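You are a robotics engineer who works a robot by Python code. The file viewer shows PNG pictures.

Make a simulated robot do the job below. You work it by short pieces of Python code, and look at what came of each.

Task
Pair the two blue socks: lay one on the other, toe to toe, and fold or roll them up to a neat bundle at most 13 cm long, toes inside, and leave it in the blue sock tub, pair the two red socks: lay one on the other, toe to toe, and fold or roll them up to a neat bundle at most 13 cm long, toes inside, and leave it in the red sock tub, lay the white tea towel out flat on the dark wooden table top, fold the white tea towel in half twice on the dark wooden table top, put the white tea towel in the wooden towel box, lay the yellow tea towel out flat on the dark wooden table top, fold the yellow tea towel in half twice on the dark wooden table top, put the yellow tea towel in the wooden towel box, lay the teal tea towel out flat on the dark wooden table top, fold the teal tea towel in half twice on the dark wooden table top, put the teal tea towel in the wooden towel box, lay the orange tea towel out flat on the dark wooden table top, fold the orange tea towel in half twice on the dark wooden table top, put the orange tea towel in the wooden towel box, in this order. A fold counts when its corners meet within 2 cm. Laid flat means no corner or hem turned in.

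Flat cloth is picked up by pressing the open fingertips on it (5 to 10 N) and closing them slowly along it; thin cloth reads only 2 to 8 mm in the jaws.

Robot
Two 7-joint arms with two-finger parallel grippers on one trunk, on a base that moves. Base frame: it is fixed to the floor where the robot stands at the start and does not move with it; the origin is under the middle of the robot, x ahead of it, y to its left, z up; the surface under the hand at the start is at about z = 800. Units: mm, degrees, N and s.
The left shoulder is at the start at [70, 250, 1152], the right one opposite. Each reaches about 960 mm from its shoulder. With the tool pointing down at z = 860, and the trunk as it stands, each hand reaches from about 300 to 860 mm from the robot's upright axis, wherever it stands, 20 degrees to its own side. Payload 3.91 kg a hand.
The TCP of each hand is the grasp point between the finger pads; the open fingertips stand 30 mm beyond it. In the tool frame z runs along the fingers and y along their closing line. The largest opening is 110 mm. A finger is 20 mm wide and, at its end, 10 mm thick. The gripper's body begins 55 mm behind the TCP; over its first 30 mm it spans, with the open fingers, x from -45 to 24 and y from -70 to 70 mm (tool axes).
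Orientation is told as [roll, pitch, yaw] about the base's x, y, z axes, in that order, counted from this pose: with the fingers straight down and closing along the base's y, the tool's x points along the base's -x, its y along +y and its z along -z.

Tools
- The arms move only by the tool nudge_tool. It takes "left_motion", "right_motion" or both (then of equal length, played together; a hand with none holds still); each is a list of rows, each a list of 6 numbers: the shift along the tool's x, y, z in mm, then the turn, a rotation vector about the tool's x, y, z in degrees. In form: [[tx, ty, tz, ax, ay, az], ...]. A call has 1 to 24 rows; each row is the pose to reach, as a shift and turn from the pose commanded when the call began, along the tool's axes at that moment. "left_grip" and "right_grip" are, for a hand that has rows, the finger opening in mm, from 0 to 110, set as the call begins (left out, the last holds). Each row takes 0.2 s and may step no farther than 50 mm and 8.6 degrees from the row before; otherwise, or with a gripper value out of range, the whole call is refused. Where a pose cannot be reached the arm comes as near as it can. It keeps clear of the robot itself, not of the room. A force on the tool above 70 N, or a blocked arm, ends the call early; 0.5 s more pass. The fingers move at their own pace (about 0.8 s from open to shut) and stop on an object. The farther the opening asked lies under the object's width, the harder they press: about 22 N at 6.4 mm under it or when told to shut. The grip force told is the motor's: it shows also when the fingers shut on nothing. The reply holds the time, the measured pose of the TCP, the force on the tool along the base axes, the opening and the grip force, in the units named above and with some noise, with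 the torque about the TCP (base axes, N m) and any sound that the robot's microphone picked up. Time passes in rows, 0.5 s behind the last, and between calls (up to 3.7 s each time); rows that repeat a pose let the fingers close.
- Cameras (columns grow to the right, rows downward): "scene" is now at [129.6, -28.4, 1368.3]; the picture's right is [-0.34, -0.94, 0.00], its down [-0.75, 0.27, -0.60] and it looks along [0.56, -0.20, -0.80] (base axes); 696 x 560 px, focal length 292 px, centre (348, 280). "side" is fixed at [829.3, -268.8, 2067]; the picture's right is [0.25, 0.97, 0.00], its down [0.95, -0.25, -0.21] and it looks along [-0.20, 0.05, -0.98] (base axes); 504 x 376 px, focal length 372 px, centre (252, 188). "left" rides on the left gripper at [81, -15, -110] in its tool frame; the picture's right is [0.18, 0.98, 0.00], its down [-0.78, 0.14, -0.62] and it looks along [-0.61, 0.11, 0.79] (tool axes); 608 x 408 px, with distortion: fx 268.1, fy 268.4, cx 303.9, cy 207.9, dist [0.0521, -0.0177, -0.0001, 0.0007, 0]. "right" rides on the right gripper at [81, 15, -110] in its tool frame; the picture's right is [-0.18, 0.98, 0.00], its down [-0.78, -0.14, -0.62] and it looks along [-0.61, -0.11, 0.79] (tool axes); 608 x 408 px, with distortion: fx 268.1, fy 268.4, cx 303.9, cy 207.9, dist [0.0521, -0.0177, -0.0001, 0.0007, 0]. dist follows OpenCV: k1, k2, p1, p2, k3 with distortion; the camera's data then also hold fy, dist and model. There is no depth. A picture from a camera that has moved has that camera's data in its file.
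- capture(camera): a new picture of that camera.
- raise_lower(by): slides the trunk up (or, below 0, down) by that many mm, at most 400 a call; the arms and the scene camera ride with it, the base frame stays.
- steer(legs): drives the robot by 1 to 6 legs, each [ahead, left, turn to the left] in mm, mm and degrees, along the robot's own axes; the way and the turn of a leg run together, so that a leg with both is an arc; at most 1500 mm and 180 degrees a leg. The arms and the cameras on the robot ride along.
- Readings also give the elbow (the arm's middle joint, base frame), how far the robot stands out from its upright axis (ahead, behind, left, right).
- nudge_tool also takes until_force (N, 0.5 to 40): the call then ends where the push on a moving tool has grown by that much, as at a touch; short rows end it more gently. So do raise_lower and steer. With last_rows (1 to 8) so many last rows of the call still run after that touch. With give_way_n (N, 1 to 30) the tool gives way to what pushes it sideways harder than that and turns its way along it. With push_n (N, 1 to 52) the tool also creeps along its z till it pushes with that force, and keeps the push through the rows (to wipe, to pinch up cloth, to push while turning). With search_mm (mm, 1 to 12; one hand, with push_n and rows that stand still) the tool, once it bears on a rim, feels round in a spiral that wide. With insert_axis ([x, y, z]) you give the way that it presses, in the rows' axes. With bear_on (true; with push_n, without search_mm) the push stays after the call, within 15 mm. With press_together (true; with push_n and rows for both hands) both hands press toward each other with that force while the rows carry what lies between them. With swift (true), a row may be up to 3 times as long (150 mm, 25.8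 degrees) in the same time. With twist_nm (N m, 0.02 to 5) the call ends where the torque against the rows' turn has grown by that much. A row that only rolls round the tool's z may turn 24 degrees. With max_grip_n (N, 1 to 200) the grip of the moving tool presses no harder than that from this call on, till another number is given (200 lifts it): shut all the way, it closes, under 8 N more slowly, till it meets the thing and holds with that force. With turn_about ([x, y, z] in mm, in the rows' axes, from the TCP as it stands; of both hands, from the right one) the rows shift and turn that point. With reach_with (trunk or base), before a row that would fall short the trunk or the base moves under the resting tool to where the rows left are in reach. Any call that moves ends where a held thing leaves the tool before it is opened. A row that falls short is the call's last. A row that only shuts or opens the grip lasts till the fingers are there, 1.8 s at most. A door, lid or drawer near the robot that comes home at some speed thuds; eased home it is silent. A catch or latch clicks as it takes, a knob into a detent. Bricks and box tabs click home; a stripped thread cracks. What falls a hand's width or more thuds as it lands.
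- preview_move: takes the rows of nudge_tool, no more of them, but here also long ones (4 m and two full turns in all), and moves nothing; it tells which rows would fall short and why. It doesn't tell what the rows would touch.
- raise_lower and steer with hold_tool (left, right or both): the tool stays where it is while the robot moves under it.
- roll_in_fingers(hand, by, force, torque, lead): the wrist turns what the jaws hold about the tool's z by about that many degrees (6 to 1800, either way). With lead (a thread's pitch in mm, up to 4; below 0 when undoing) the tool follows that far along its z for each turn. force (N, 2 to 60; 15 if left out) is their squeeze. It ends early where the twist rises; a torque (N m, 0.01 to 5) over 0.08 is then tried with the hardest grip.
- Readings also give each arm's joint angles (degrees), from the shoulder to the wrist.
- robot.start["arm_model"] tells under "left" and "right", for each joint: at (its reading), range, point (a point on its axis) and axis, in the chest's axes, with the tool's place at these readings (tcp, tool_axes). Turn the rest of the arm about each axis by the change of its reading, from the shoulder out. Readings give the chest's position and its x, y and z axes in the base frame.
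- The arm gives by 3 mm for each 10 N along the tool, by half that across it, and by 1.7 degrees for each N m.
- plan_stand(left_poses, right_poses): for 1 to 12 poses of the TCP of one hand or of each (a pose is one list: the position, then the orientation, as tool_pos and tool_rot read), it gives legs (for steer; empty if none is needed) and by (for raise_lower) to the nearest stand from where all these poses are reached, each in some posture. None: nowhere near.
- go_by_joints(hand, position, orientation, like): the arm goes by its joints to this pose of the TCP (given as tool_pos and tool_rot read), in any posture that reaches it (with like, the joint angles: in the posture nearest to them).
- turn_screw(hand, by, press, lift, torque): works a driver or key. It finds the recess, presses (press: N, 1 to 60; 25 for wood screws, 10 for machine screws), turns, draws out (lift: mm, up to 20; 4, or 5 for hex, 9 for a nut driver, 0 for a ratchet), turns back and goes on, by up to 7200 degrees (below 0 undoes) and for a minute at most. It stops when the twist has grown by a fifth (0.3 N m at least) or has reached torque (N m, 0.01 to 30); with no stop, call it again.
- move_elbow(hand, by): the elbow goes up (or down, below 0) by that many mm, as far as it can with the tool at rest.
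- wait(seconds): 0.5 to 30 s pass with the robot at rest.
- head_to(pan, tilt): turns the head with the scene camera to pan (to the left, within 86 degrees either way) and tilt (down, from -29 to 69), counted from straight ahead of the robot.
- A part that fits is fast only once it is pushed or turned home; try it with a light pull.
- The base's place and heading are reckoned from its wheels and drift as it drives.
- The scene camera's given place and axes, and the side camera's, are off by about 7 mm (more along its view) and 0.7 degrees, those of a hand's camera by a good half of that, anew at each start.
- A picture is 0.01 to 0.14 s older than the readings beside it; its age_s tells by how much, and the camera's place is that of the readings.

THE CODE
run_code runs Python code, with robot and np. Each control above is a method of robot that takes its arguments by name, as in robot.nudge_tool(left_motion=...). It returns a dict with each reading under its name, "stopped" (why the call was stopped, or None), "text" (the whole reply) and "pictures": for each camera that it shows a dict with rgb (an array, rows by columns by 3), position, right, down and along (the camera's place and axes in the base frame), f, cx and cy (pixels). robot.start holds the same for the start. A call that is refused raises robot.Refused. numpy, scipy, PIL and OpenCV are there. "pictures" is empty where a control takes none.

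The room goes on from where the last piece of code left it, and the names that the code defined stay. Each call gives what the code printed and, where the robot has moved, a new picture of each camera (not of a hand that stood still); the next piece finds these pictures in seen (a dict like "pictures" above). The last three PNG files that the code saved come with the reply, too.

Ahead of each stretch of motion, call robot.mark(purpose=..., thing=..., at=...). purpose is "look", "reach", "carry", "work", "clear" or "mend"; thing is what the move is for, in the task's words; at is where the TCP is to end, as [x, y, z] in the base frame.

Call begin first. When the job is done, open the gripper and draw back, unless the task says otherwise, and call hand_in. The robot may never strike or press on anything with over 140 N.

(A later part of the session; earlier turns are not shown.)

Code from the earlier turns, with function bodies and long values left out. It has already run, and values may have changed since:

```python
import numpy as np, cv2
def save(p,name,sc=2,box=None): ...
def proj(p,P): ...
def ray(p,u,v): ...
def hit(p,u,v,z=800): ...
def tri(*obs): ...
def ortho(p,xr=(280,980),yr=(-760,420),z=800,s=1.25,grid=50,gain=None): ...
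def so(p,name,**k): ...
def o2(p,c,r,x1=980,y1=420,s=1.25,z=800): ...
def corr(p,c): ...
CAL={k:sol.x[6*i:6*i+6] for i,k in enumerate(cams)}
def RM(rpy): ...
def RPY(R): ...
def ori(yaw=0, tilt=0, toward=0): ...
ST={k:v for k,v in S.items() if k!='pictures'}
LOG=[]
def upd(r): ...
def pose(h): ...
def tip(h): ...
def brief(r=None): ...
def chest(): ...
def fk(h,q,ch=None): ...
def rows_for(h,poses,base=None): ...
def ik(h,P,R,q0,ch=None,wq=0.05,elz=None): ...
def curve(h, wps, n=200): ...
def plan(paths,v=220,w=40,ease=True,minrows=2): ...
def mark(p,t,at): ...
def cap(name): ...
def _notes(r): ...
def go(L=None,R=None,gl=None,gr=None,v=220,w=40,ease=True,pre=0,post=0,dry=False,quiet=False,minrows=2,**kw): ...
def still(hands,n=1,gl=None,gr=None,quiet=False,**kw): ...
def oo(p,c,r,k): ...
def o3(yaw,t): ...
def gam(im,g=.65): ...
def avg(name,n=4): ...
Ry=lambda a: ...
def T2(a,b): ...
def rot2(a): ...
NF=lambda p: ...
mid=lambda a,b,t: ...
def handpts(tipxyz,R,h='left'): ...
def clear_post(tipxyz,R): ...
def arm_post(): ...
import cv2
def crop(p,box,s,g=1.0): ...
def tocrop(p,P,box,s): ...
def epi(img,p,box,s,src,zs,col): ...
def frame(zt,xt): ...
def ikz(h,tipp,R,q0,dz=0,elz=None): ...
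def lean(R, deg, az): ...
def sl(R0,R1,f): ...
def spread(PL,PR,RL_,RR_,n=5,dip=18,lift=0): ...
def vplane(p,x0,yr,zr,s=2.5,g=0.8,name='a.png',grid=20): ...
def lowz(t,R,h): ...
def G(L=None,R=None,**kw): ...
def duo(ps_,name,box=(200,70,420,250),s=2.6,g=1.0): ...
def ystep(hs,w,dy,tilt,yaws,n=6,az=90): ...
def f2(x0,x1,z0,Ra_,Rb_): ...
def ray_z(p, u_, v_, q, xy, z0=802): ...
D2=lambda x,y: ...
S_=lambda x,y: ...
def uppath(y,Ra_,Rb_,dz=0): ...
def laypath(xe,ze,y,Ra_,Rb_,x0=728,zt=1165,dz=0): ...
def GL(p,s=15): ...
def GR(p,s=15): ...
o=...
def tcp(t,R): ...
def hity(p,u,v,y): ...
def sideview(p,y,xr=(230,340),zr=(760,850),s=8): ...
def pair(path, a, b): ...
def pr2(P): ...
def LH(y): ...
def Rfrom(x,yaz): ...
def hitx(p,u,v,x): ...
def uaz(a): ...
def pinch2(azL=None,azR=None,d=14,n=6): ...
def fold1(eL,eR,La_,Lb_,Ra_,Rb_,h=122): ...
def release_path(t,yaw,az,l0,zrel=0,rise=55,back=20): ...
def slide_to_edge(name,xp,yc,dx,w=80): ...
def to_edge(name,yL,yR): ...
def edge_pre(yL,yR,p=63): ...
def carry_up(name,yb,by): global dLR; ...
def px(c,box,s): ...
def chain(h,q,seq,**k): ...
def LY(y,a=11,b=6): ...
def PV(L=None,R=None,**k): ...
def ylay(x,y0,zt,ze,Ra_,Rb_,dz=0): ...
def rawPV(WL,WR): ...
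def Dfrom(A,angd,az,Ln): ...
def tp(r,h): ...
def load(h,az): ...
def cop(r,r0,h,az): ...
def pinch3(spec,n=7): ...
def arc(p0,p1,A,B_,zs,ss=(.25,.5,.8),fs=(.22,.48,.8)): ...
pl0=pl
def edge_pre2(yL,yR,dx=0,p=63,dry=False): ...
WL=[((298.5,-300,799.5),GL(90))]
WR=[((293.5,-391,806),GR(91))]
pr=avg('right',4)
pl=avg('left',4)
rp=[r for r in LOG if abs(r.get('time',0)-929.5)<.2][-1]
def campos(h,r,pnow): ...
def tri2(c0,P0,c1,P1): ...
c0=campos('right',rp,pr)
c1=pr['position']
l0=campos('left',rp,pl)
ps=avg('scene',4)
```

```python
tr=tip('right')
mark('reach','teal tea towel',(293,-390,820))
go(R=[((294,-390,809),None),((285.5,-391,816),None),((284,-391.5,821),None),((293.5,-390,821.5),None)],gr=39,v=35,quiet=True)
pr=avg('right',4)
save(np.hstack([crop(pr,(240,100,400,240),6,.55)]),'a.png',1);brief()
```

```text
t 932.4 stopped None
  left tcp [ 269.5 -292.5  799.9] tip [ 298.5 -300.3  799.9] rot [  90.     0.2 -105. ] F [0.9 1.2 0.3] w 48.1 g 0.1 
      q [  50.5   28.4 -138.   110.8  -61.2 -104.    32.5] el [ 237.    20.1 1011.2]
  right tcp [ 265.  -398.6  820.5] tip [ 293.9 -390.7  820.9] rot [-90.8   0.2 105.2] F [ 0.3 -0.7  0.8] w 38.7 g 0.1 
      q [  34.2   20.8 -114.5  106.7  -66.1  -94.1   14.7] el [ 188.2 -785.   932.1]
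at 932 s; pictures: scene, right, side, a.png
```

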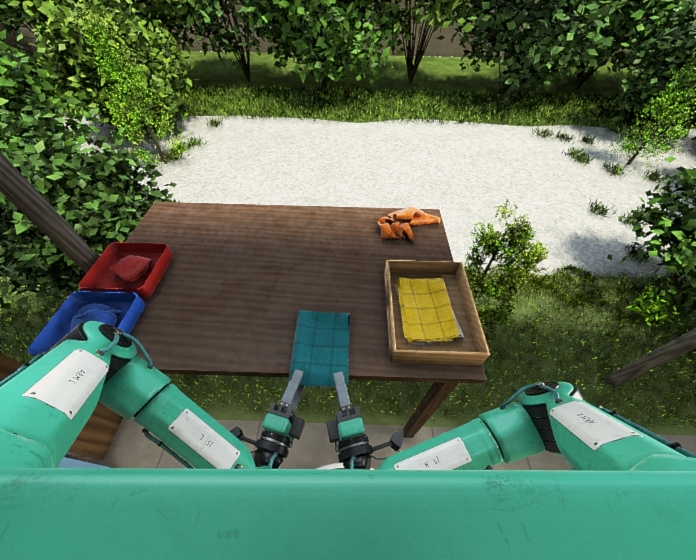

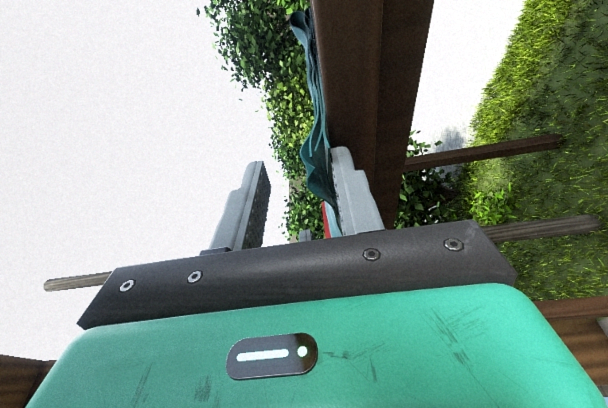

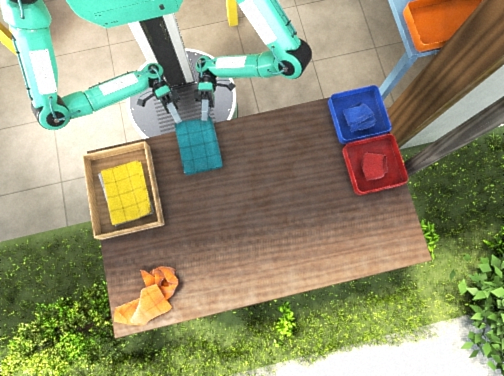

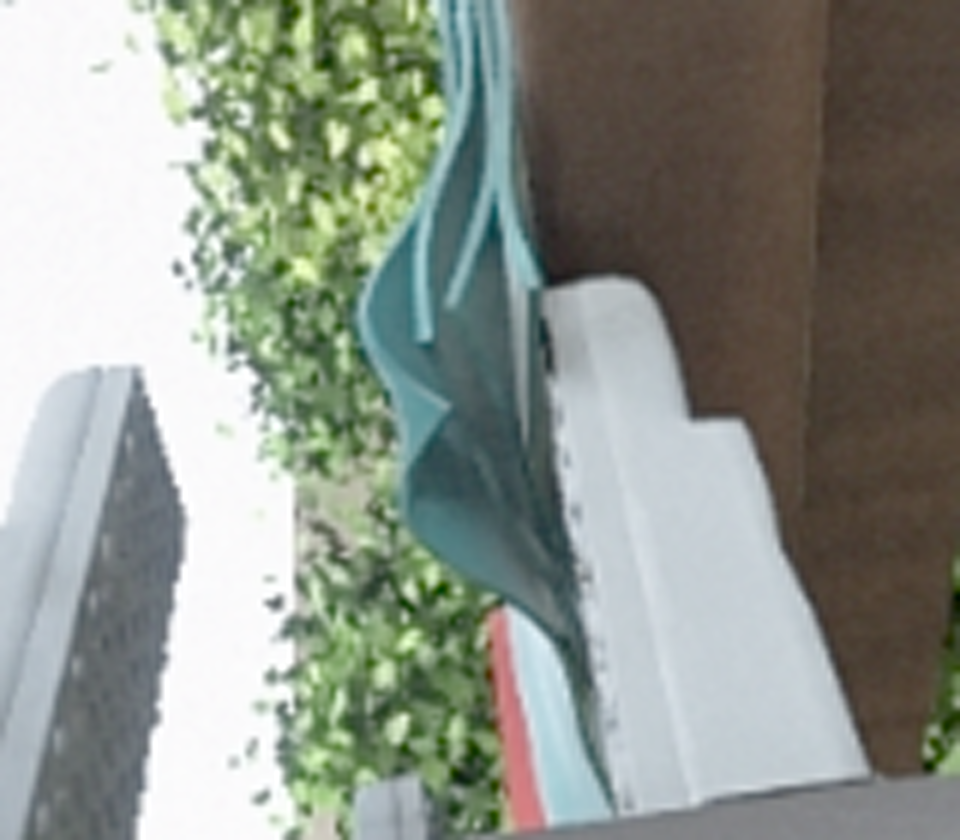

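```python
tl,tr=tip('left'),tip('right')
go(L=[(tl+[0,0,1.5],None)],R=[((tr[0],tr[1],808.5),None)],gl=0,gr=0,v=35,ease=False,post=4,max_grip_n=21)
pr=avg('right',4);pl=avg('left',4)
save(np.hstack([crop(pl,(230,80,390,240),4.5,.55),crop(pr,(230,80,390,240),4.5,.55)]),'a.png',1)
```

```text
t 933.6 stopped None
  left tcp [ 269.1 -291.8  800.7] tip [ 298.1 -299.5  800.9] rot [  90.3    0.4 -104.9] F [0.9 0.8 0.9] w 4.7 g 21.8 
      q [  48.4   30.5 -134.9  110.9  -63.6 -101.8   30.9] el [ 224.1   32.1 1006. ]
  right tcp [ 264.7 -398.8  808.4] tip [ 293.6 -390.9  808.8] rot [-90.8   0.2 105.2] F [ 0.6 -0.3  1.2] w 4.4 g 22.5 
      q [  33.7   20.5 -114.7  104.8  -66.4  -93.8   16.1] el [ 185. -782.  928.]
at 934 s; pictures: scene, right, left, side, a.png
```

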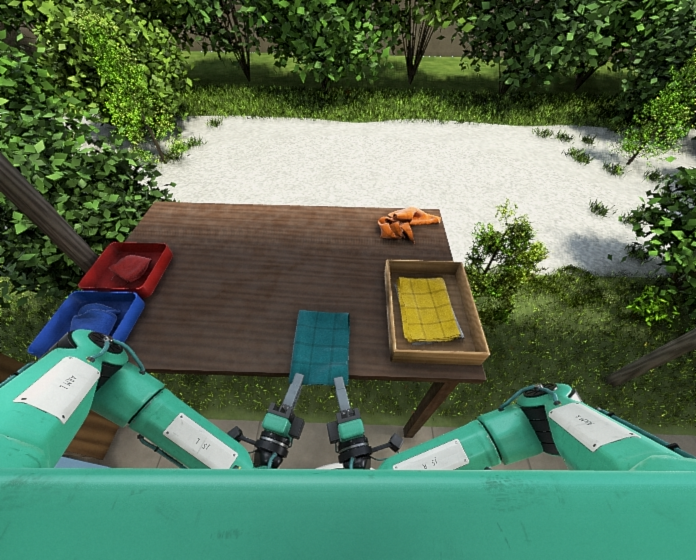

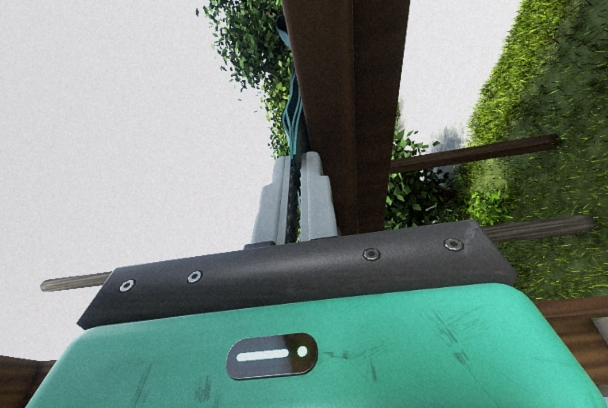

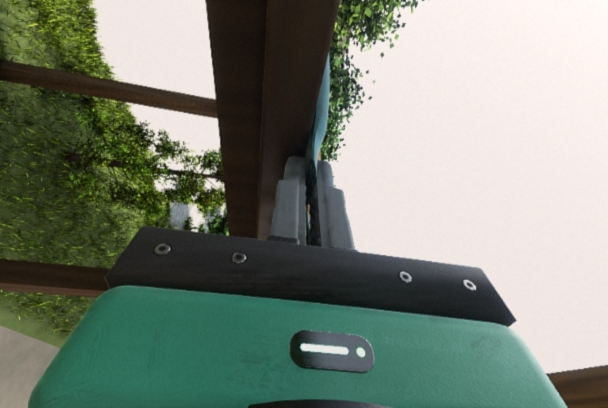

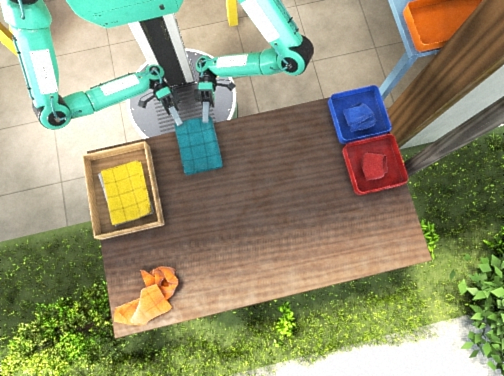

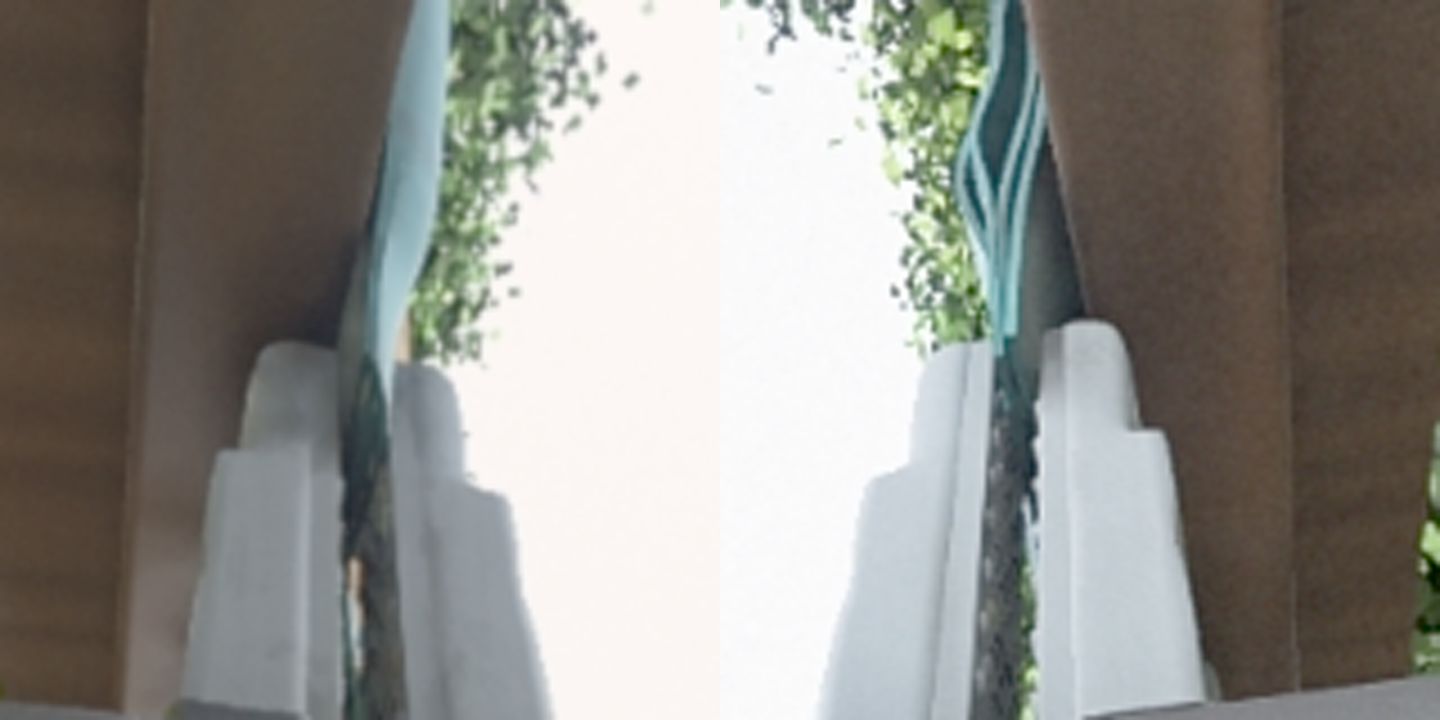

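```python
ps=avg('scene',4)
so(ps,'a.png',xr=(320,640),yr=(-760,-500),z=824,s=3,grid=20,gain=.9)
a,b=tip('left'),tip('right'); dLR=b-a; print(dLR)
WL,WR=pair([(-1,0,24,82),(35,0,97,56),(94,-10,178,27),(160,-75,272,9)],a,b)
W2L,W2R=pr2([(545,-520,1088,5),(594,-581,1058,4)])
print(PV(L=WL+W2L,R=WR+W2R,v=150,w=40))
```

```text
[ -4.4 -91.4   8. ]
every row is in reach
at 934 s; pictures: scene, side, a.png
```

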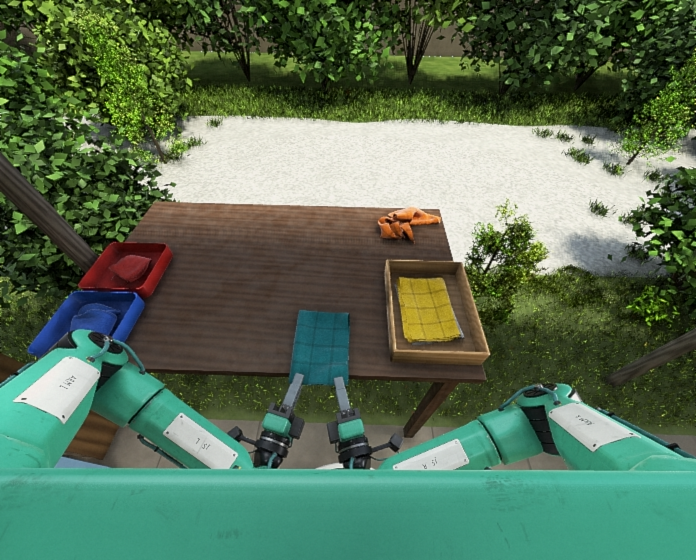

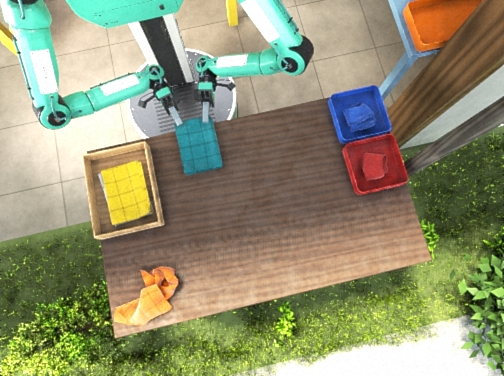

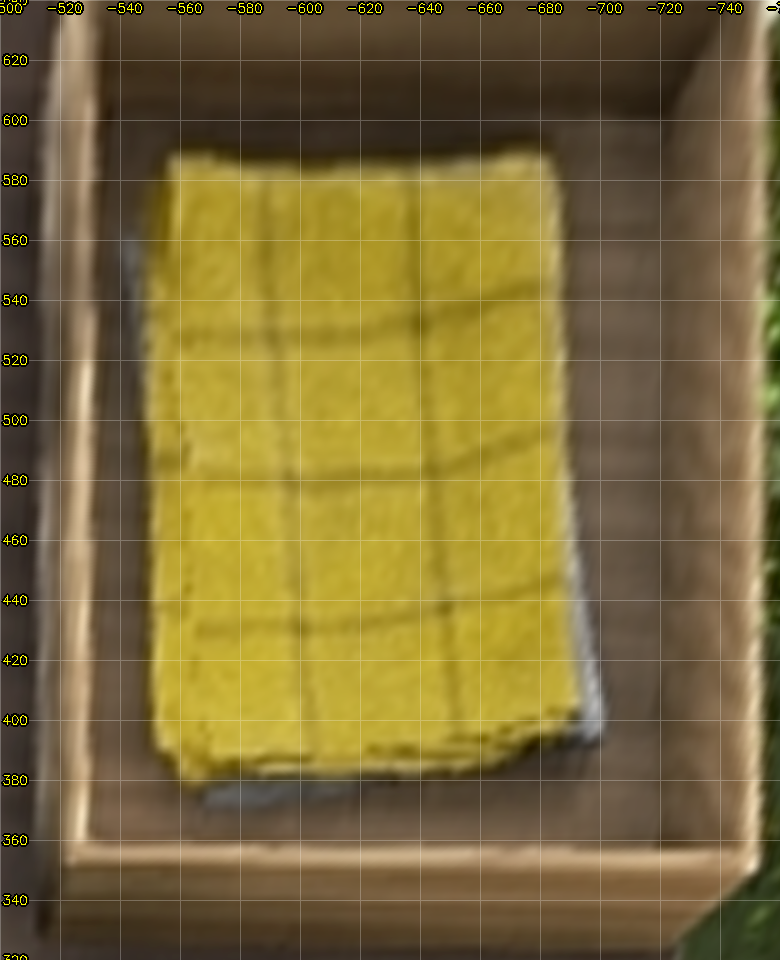

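```python
W2L,W2R=pr2([(545,-515,1088,5),(592,-576,1060,4)])
mark('carry','teal tea towel',(419,-576,850))
G(L=WL+W2L,R=WR+W2R,v=150,w=40,max_grip_n=200)
for i in range(8): cap('side')
pr=avg('right',3);pl=avg('left',3);ps=avg('scene',3)
save(crop(ps,(360,170,500,380),5,.8),'a.png',1)
```

```text
t 939.2 stopped None
  left tcp [ 590.1 -569.7 1088.5] tip [ 592.  -577.6 1059.6] rot [  4.  -15.3 -91.3] F [ 0.  -2.1  0.1] w 4.7 g 21.9 
      q [ 91.2  -4.3 -87.6  56.6  94.  -77.3 -31. ] el [ 371.  -206.9 1258.1]
  right tcp [ 585.2 -676.4 1096.7] tip [ 587.3 -668.6 1067.8] rot [ -4.3 -15.1  91.1] F [ 0.5  2.6 -0.6] w 4.4 g 21.8 
      q [ 68.7  41.4 -50.7  86.   80.7 -99.9 -51.8] el [ 275.9 -911.  1148. ]
at 939 s; pictures: scene, right, left, side, a.png
```

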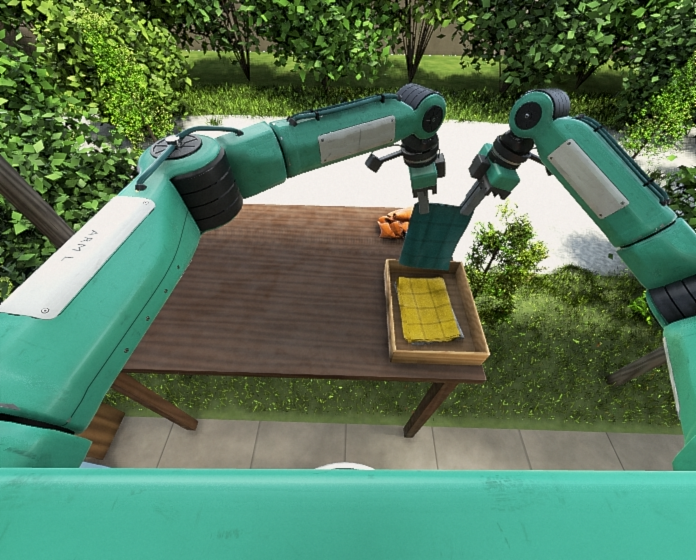

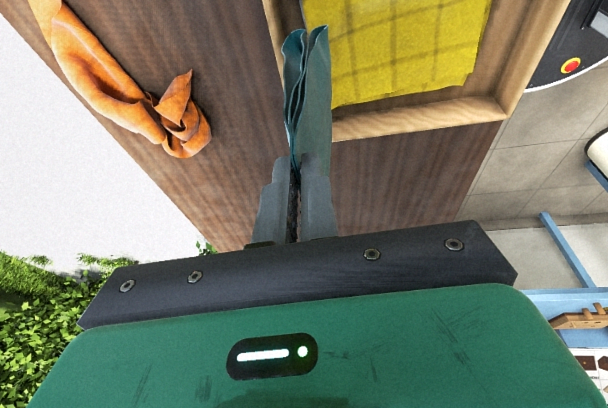

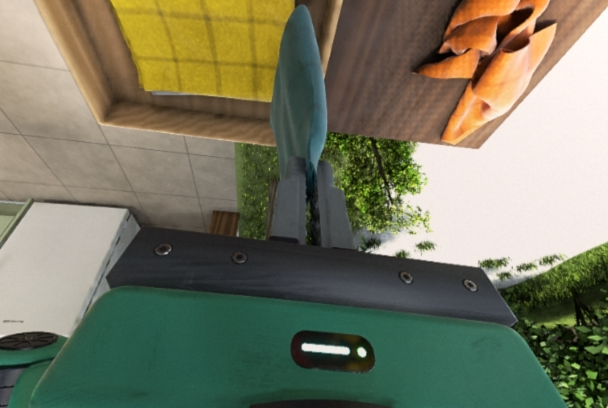

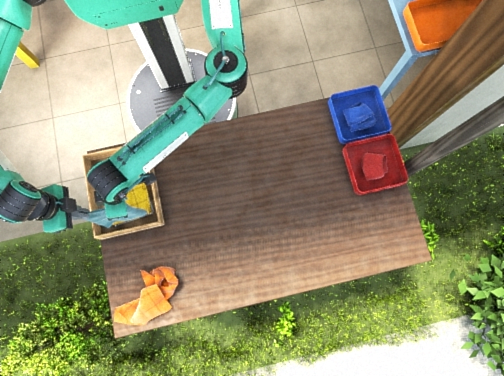

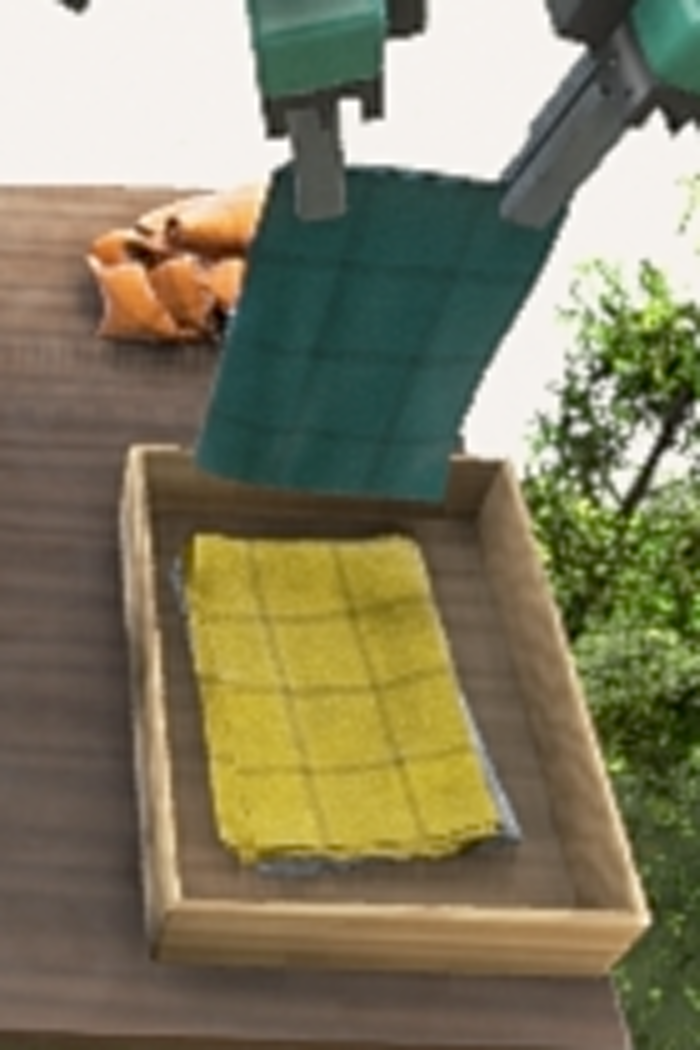

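```python
b1=(360,170,500,380)
print(tri((ps,*px((197,467),b1,5)),(pl,302,5)))
print(tri((ps,*px((444,500),b1,5)),(pr,327,25)),tri((ps,*px((460,455),b1,5)),(pr,303,29)))
save(np.hstack([crop(pr,(250,0,370,180),5,.7),crop(pl,(240,0,360,180),5,.7)]),'a.png',1)
save(np.hstack([ortho(pr,xr=(330,640),yr=(-740,-510),z=830,s=2.6,grid=20),ortho(pl,xr=(330,640),yr=(-740,-510),z=824,s=2.6,grid=20)]),'b.png',1)
```

```text
(array([ 586.8, -548.7,  881.9]), [1.5070897564932013, 1.5070897564931904])
(array([ 562.8, -674.6,  890.8]), [4.79893211934384, 4.798932119343805]) (array([ 582.9, -681.9,  906.3]), [6.289200637125352, 6.289200637125106])
at 939 s; pictures: a.png, b.png
```

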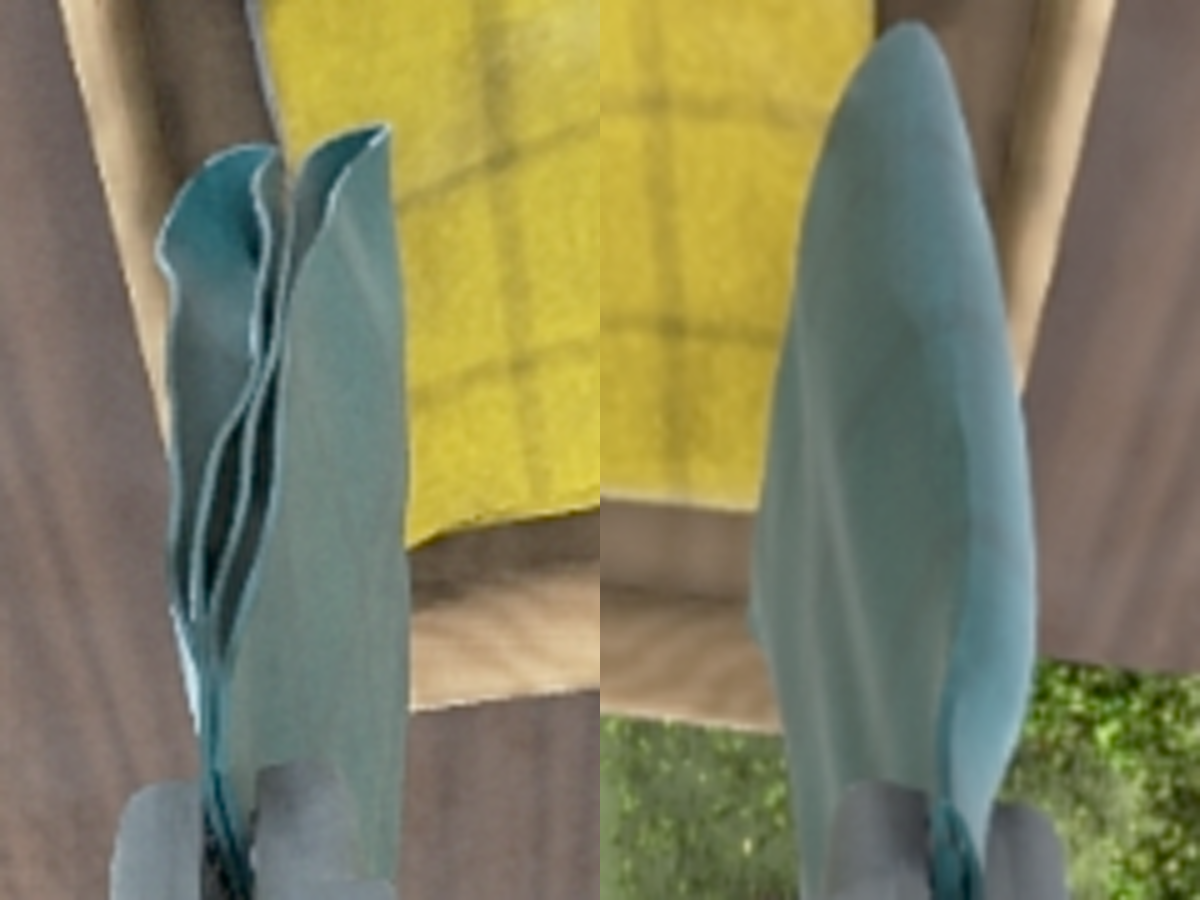

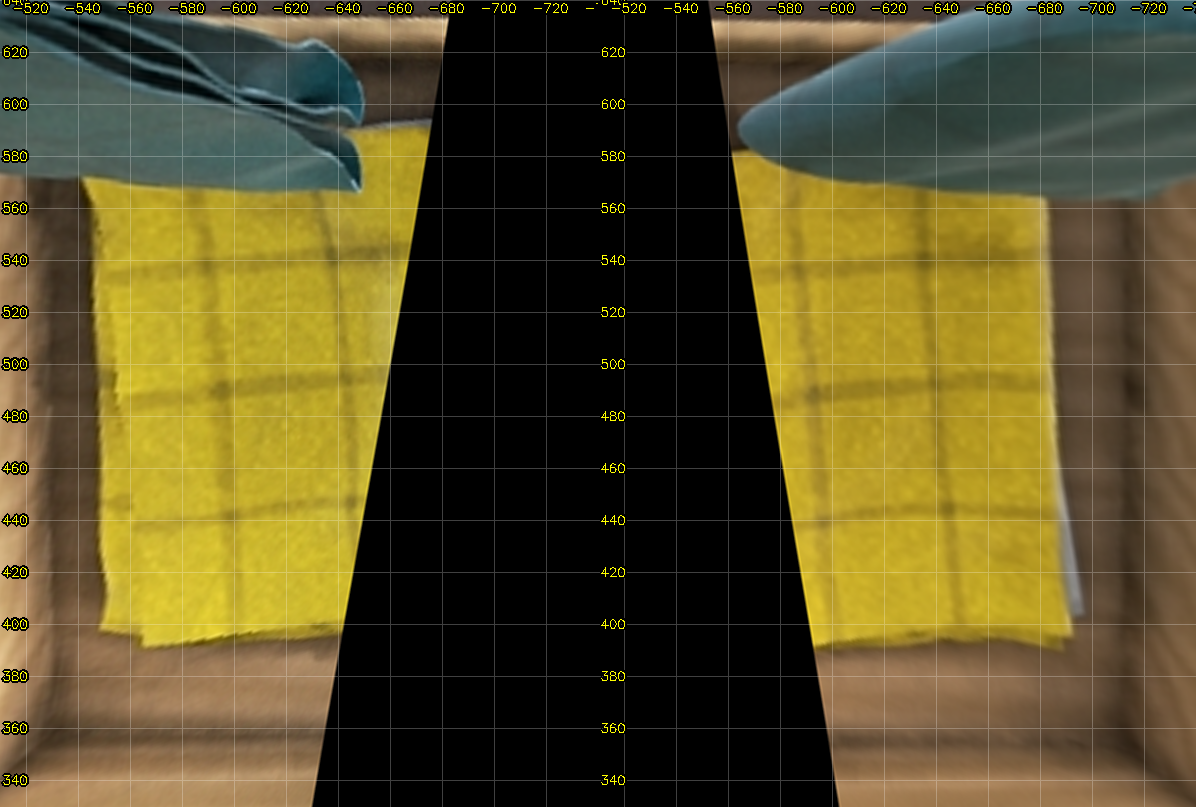

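```python
dLR=dLR+[0,1.5,-1]
y=-577
WL,WR=pr2([(590,y,1030,4),(587,y,1004,5),(558,y,991,10),(516,y,949,17),(466,y,898,22),(431,y,862,25),(416,y,848,26)])
G(L=WL,R=WR,v=120,w=30)
pr=avg('right',3);pl=avg('left',3);ps=avg('scene',3);pd=avg('side',3)
save(np.hstack([ortho(pr,xr=(330,640),yr=(-740,-510),z=838,s=2.6,grid=20),ortho(pl,xr=(330,640),yr=(-740,-510),z=832,s=2.6,grid=20)]),'b.png',1)
```

```text
t 942.5 stopped None
  left tcp [ 403.3 -568.9  874. ] tip [ 416.  -576.6  847.9] rot [ 26.7 -13.3 -96.7] F [-0.1 -1.8  0.6] w 4.7 g 21.7 
      q [  78.2    0.7 -110.5   97.2   43.8  -63.7   19. ] el [ 363.2 -170.9 1163. ]
  right tcp [ 397.9 -674.6  881.1] tip [ 410.5 -666.9  855. ] rot [-26.5 -13.4  96.7] F [ 0.4  2.  -0.1] w 4.4 g 22.5 
      q [ 29.3  63.6 -55.2 124.2  45.1 -58.5 -34.8] el [   88.  -1011.9  1088.9]
at 943 s; pictures: scene, right, left, side, b.png
```

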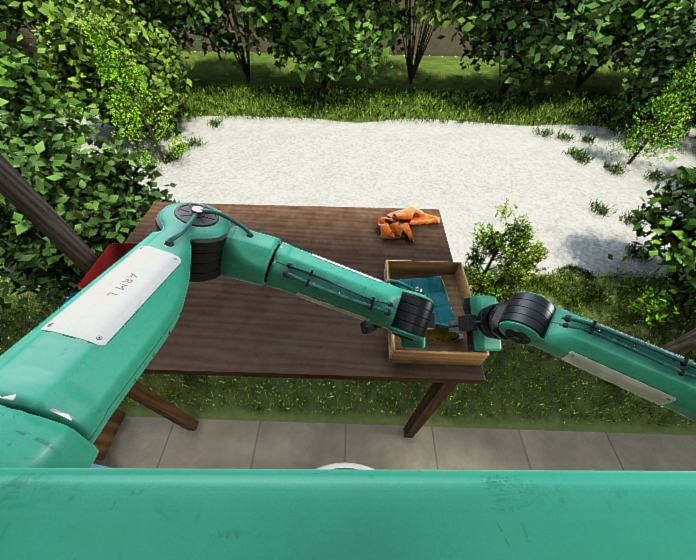

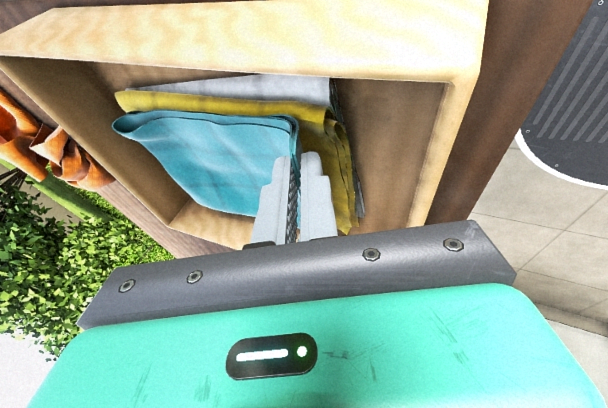

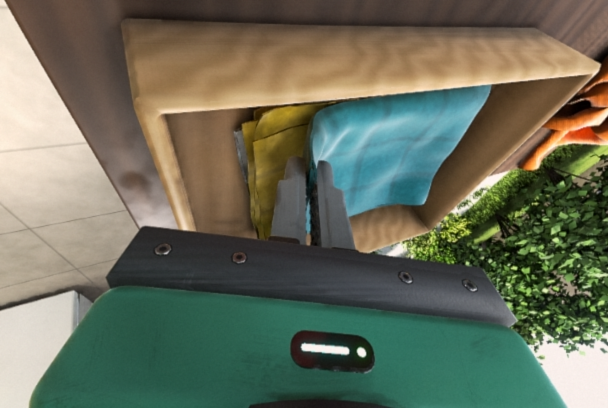

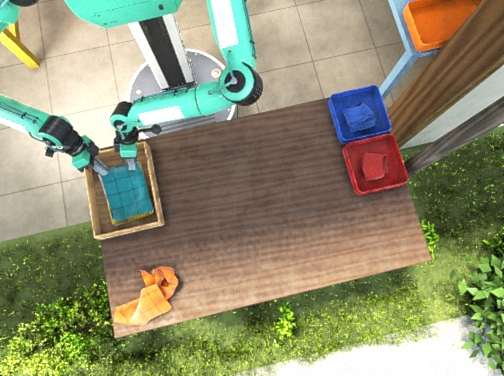

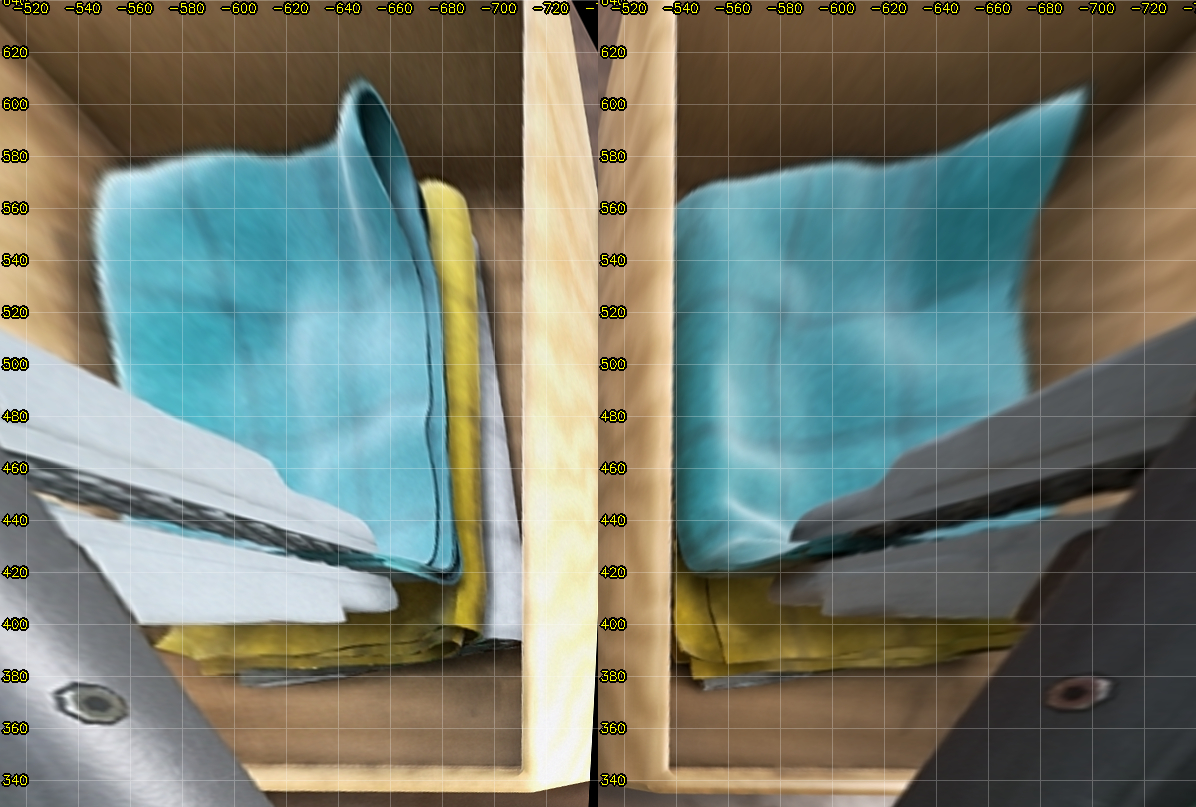

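```python
WL,WR=pr2([(408,y,847,20),(393,y,847,11),(386,y,861,4),(392,y,925,2)])
mark('clear','teal tea towel',WL[-1][0])
G(L=WL,R=WR,gl=44,gr=44,v=90,w=25,pre=1)
pr=avg('right',3);pl=avg('left',3);ps=avg('scene',3);pd=avg('side',3)
save(np.hstack([ortho(pr,xr=(330,640),yr=(-740,-510),z=838,s=2.6,grid=20),ortho(pl,xr=(330,640),yr=(-740,-510),z=832,s=2.6,grid=20)]),'b.png',1)
```

```text
t 946.2 stopped None
  left tcp [ 390.9 -568.8  954.5] tip [ 392.1 -576.5  925.5] rot [  2.4 -14.8 -90.4] F [0.  0.2 0.8] w 43.7 g 0.0 
      q [ 83.2   3.5 -98.9  94.8  79.2 -66.5   2.5] el [ 369.9 -153.2 1198.9]
  right tcp [ 386.3 -673.8  962. ] tip [ 387.5 -666.   933.1] rot [ -2.4 -15.1  90.7] F [ 0.5  0.3 -0.3] w 44.5 g 0.1 
      q [ 43.9  61.1 -51.9 121.4  77.5 -83.6 -37.8] el [  136.  -1003.   1109.1]
at 946 s; pictures: scene, right, left, side, b.png
```

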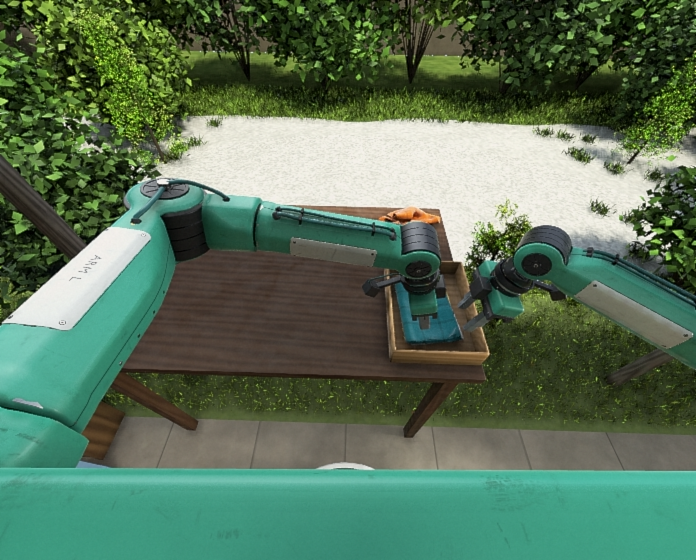

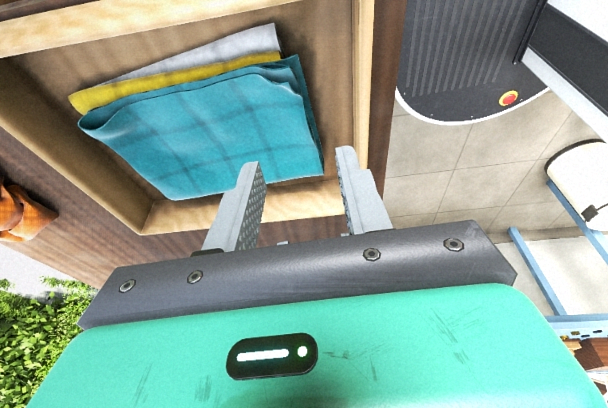

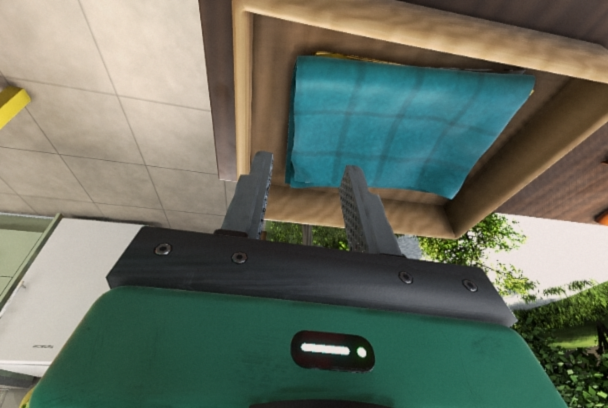

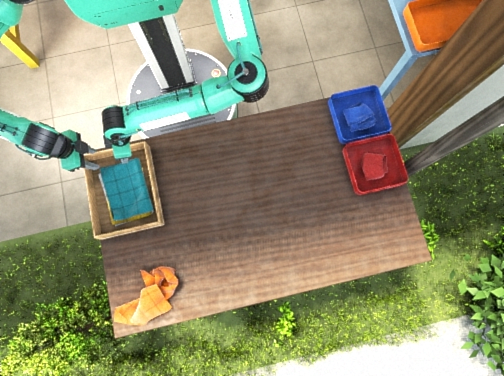

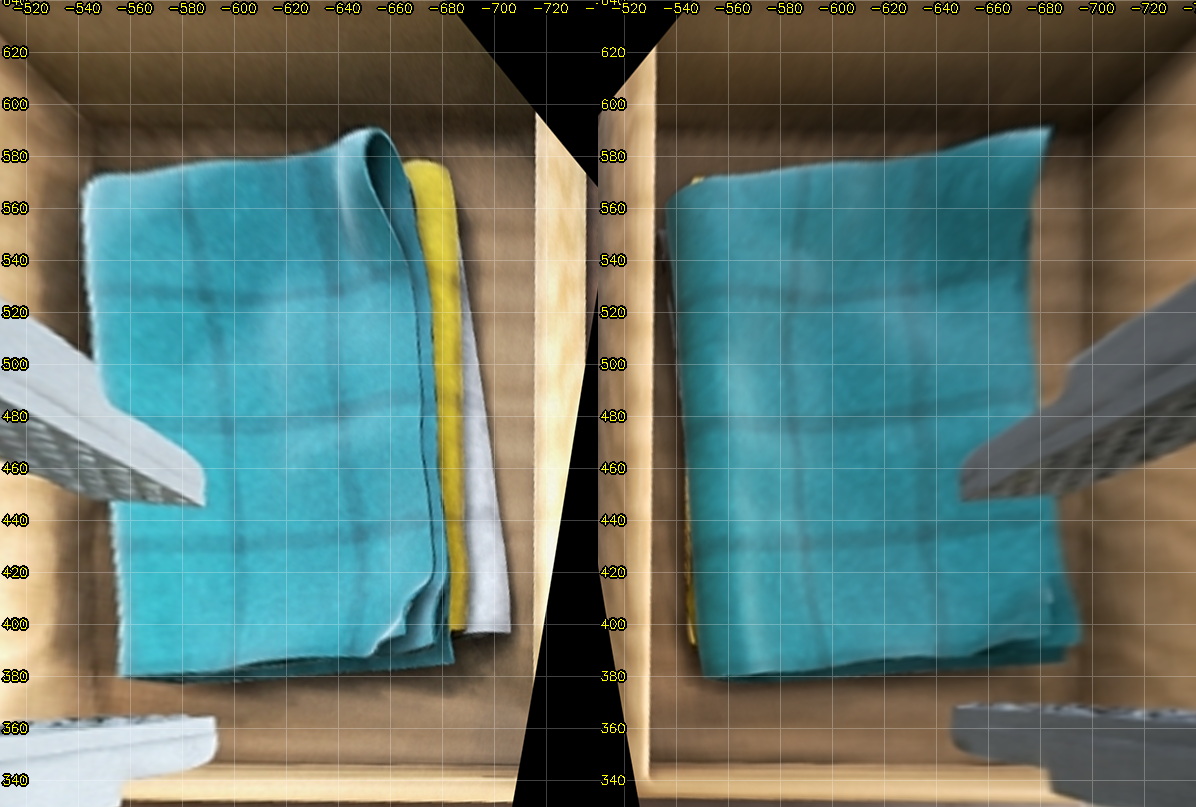

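```python
pr=avg('right',5);pl=avg('left',5)
b2=(260,45,320,115);b1=(270,150,330,200)
save(np.hstack([crop(pr,b2,12,.7)[:840],cv2.copyMakeBorder(crop(pl,b1,12,.6),0,240,0,0,0)]),'a.png',1)
save(crop(avg('scene',5),(430,315,475,355),16,.7),'b.png',1)
```

```text
at 946 s; pictures: a.png, b.png
```

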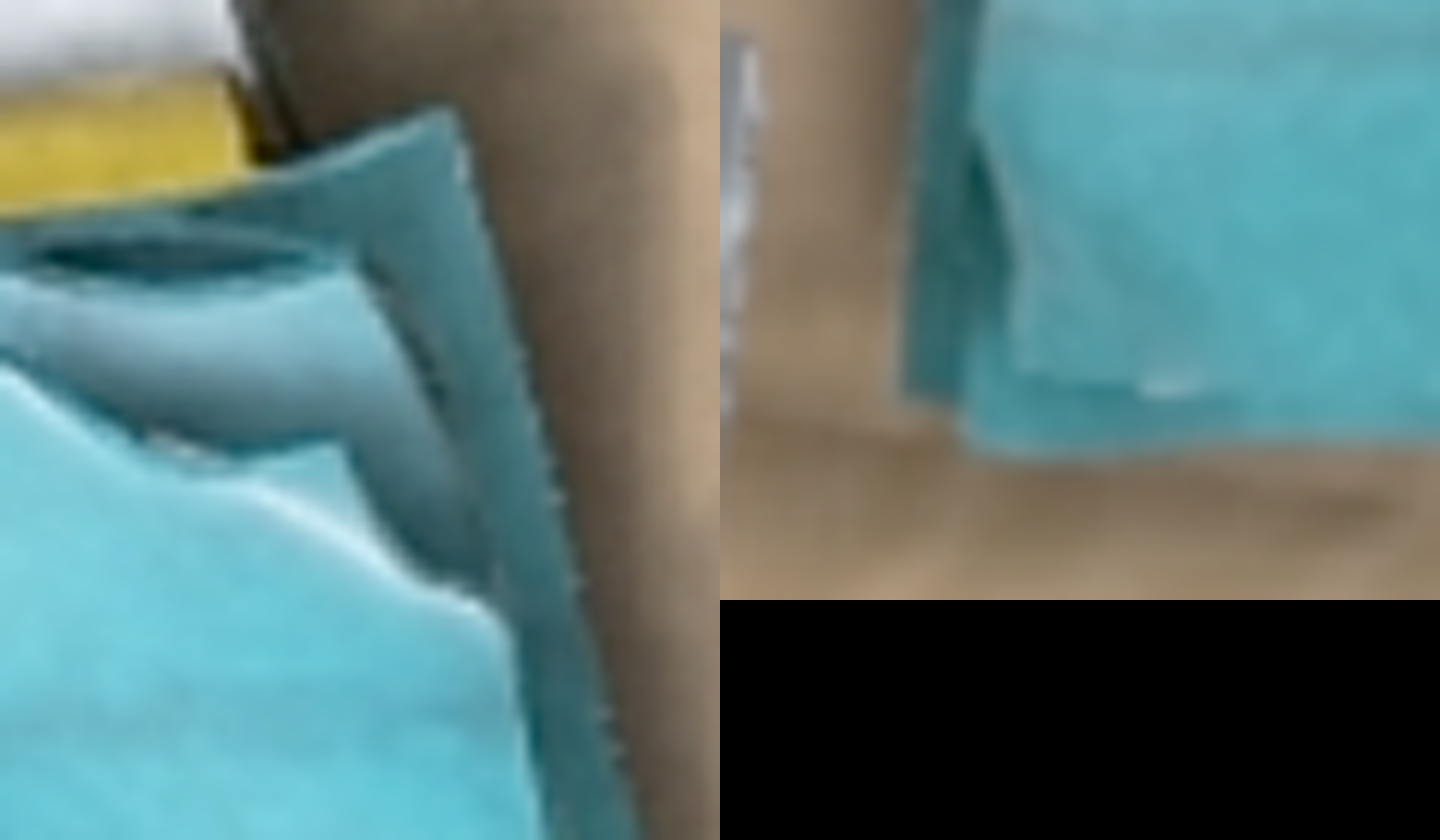

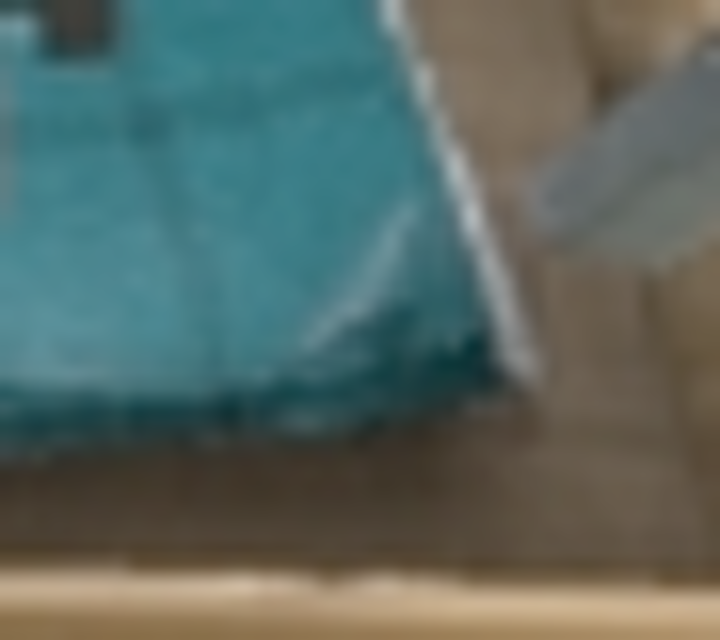

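```python
P={}
for n,cr,cl in[('C',(452,105),(182,398)),('A',(355,270),(247,447)),('D',(338,443),(292,372))]:
    P[n],e=tri((pr,*px(cr,b2,12)),(pl,*px(cl,b1,12)));print(n,P[n],e)
print([(a,b,round(float(np.linalg.norm(P[a]-P[b])),1)) for a in P for b in P if a<b])
```

```text
C [ 385.3 -684.2  836.6] [0.1845875045172949, 0.1845875045172101]
A [ 391.7 -680.   845.5] [0.203389724450948, 0.2033897244509639]
D [ 394.7 -669.7  845.3] [0.5205878753890107, 0.5205878753891559]
[('C', 'D', 19.3), ('A', 'C', 11.7), ('A', 'D', 10.8)]
at 946 s; pictures: none, as the robot has not moved
```

```python
ps=avg('scene',5);pd=avg('side',5)
ko=dict(xr=(710,950),yr=(-770,-490),z=808,s=3,grid=20)
save(np.hstack([ortho(pd,**ko)]),'a.png',1)
save(crop(pd,(105,255,190,335),11,1.2),'b.png',1)
print(ST['robot x, y, heading'])
```

```text
[-95.3, -413.3, 0.9]
at 946 s; pictures: a.png, b.png
```

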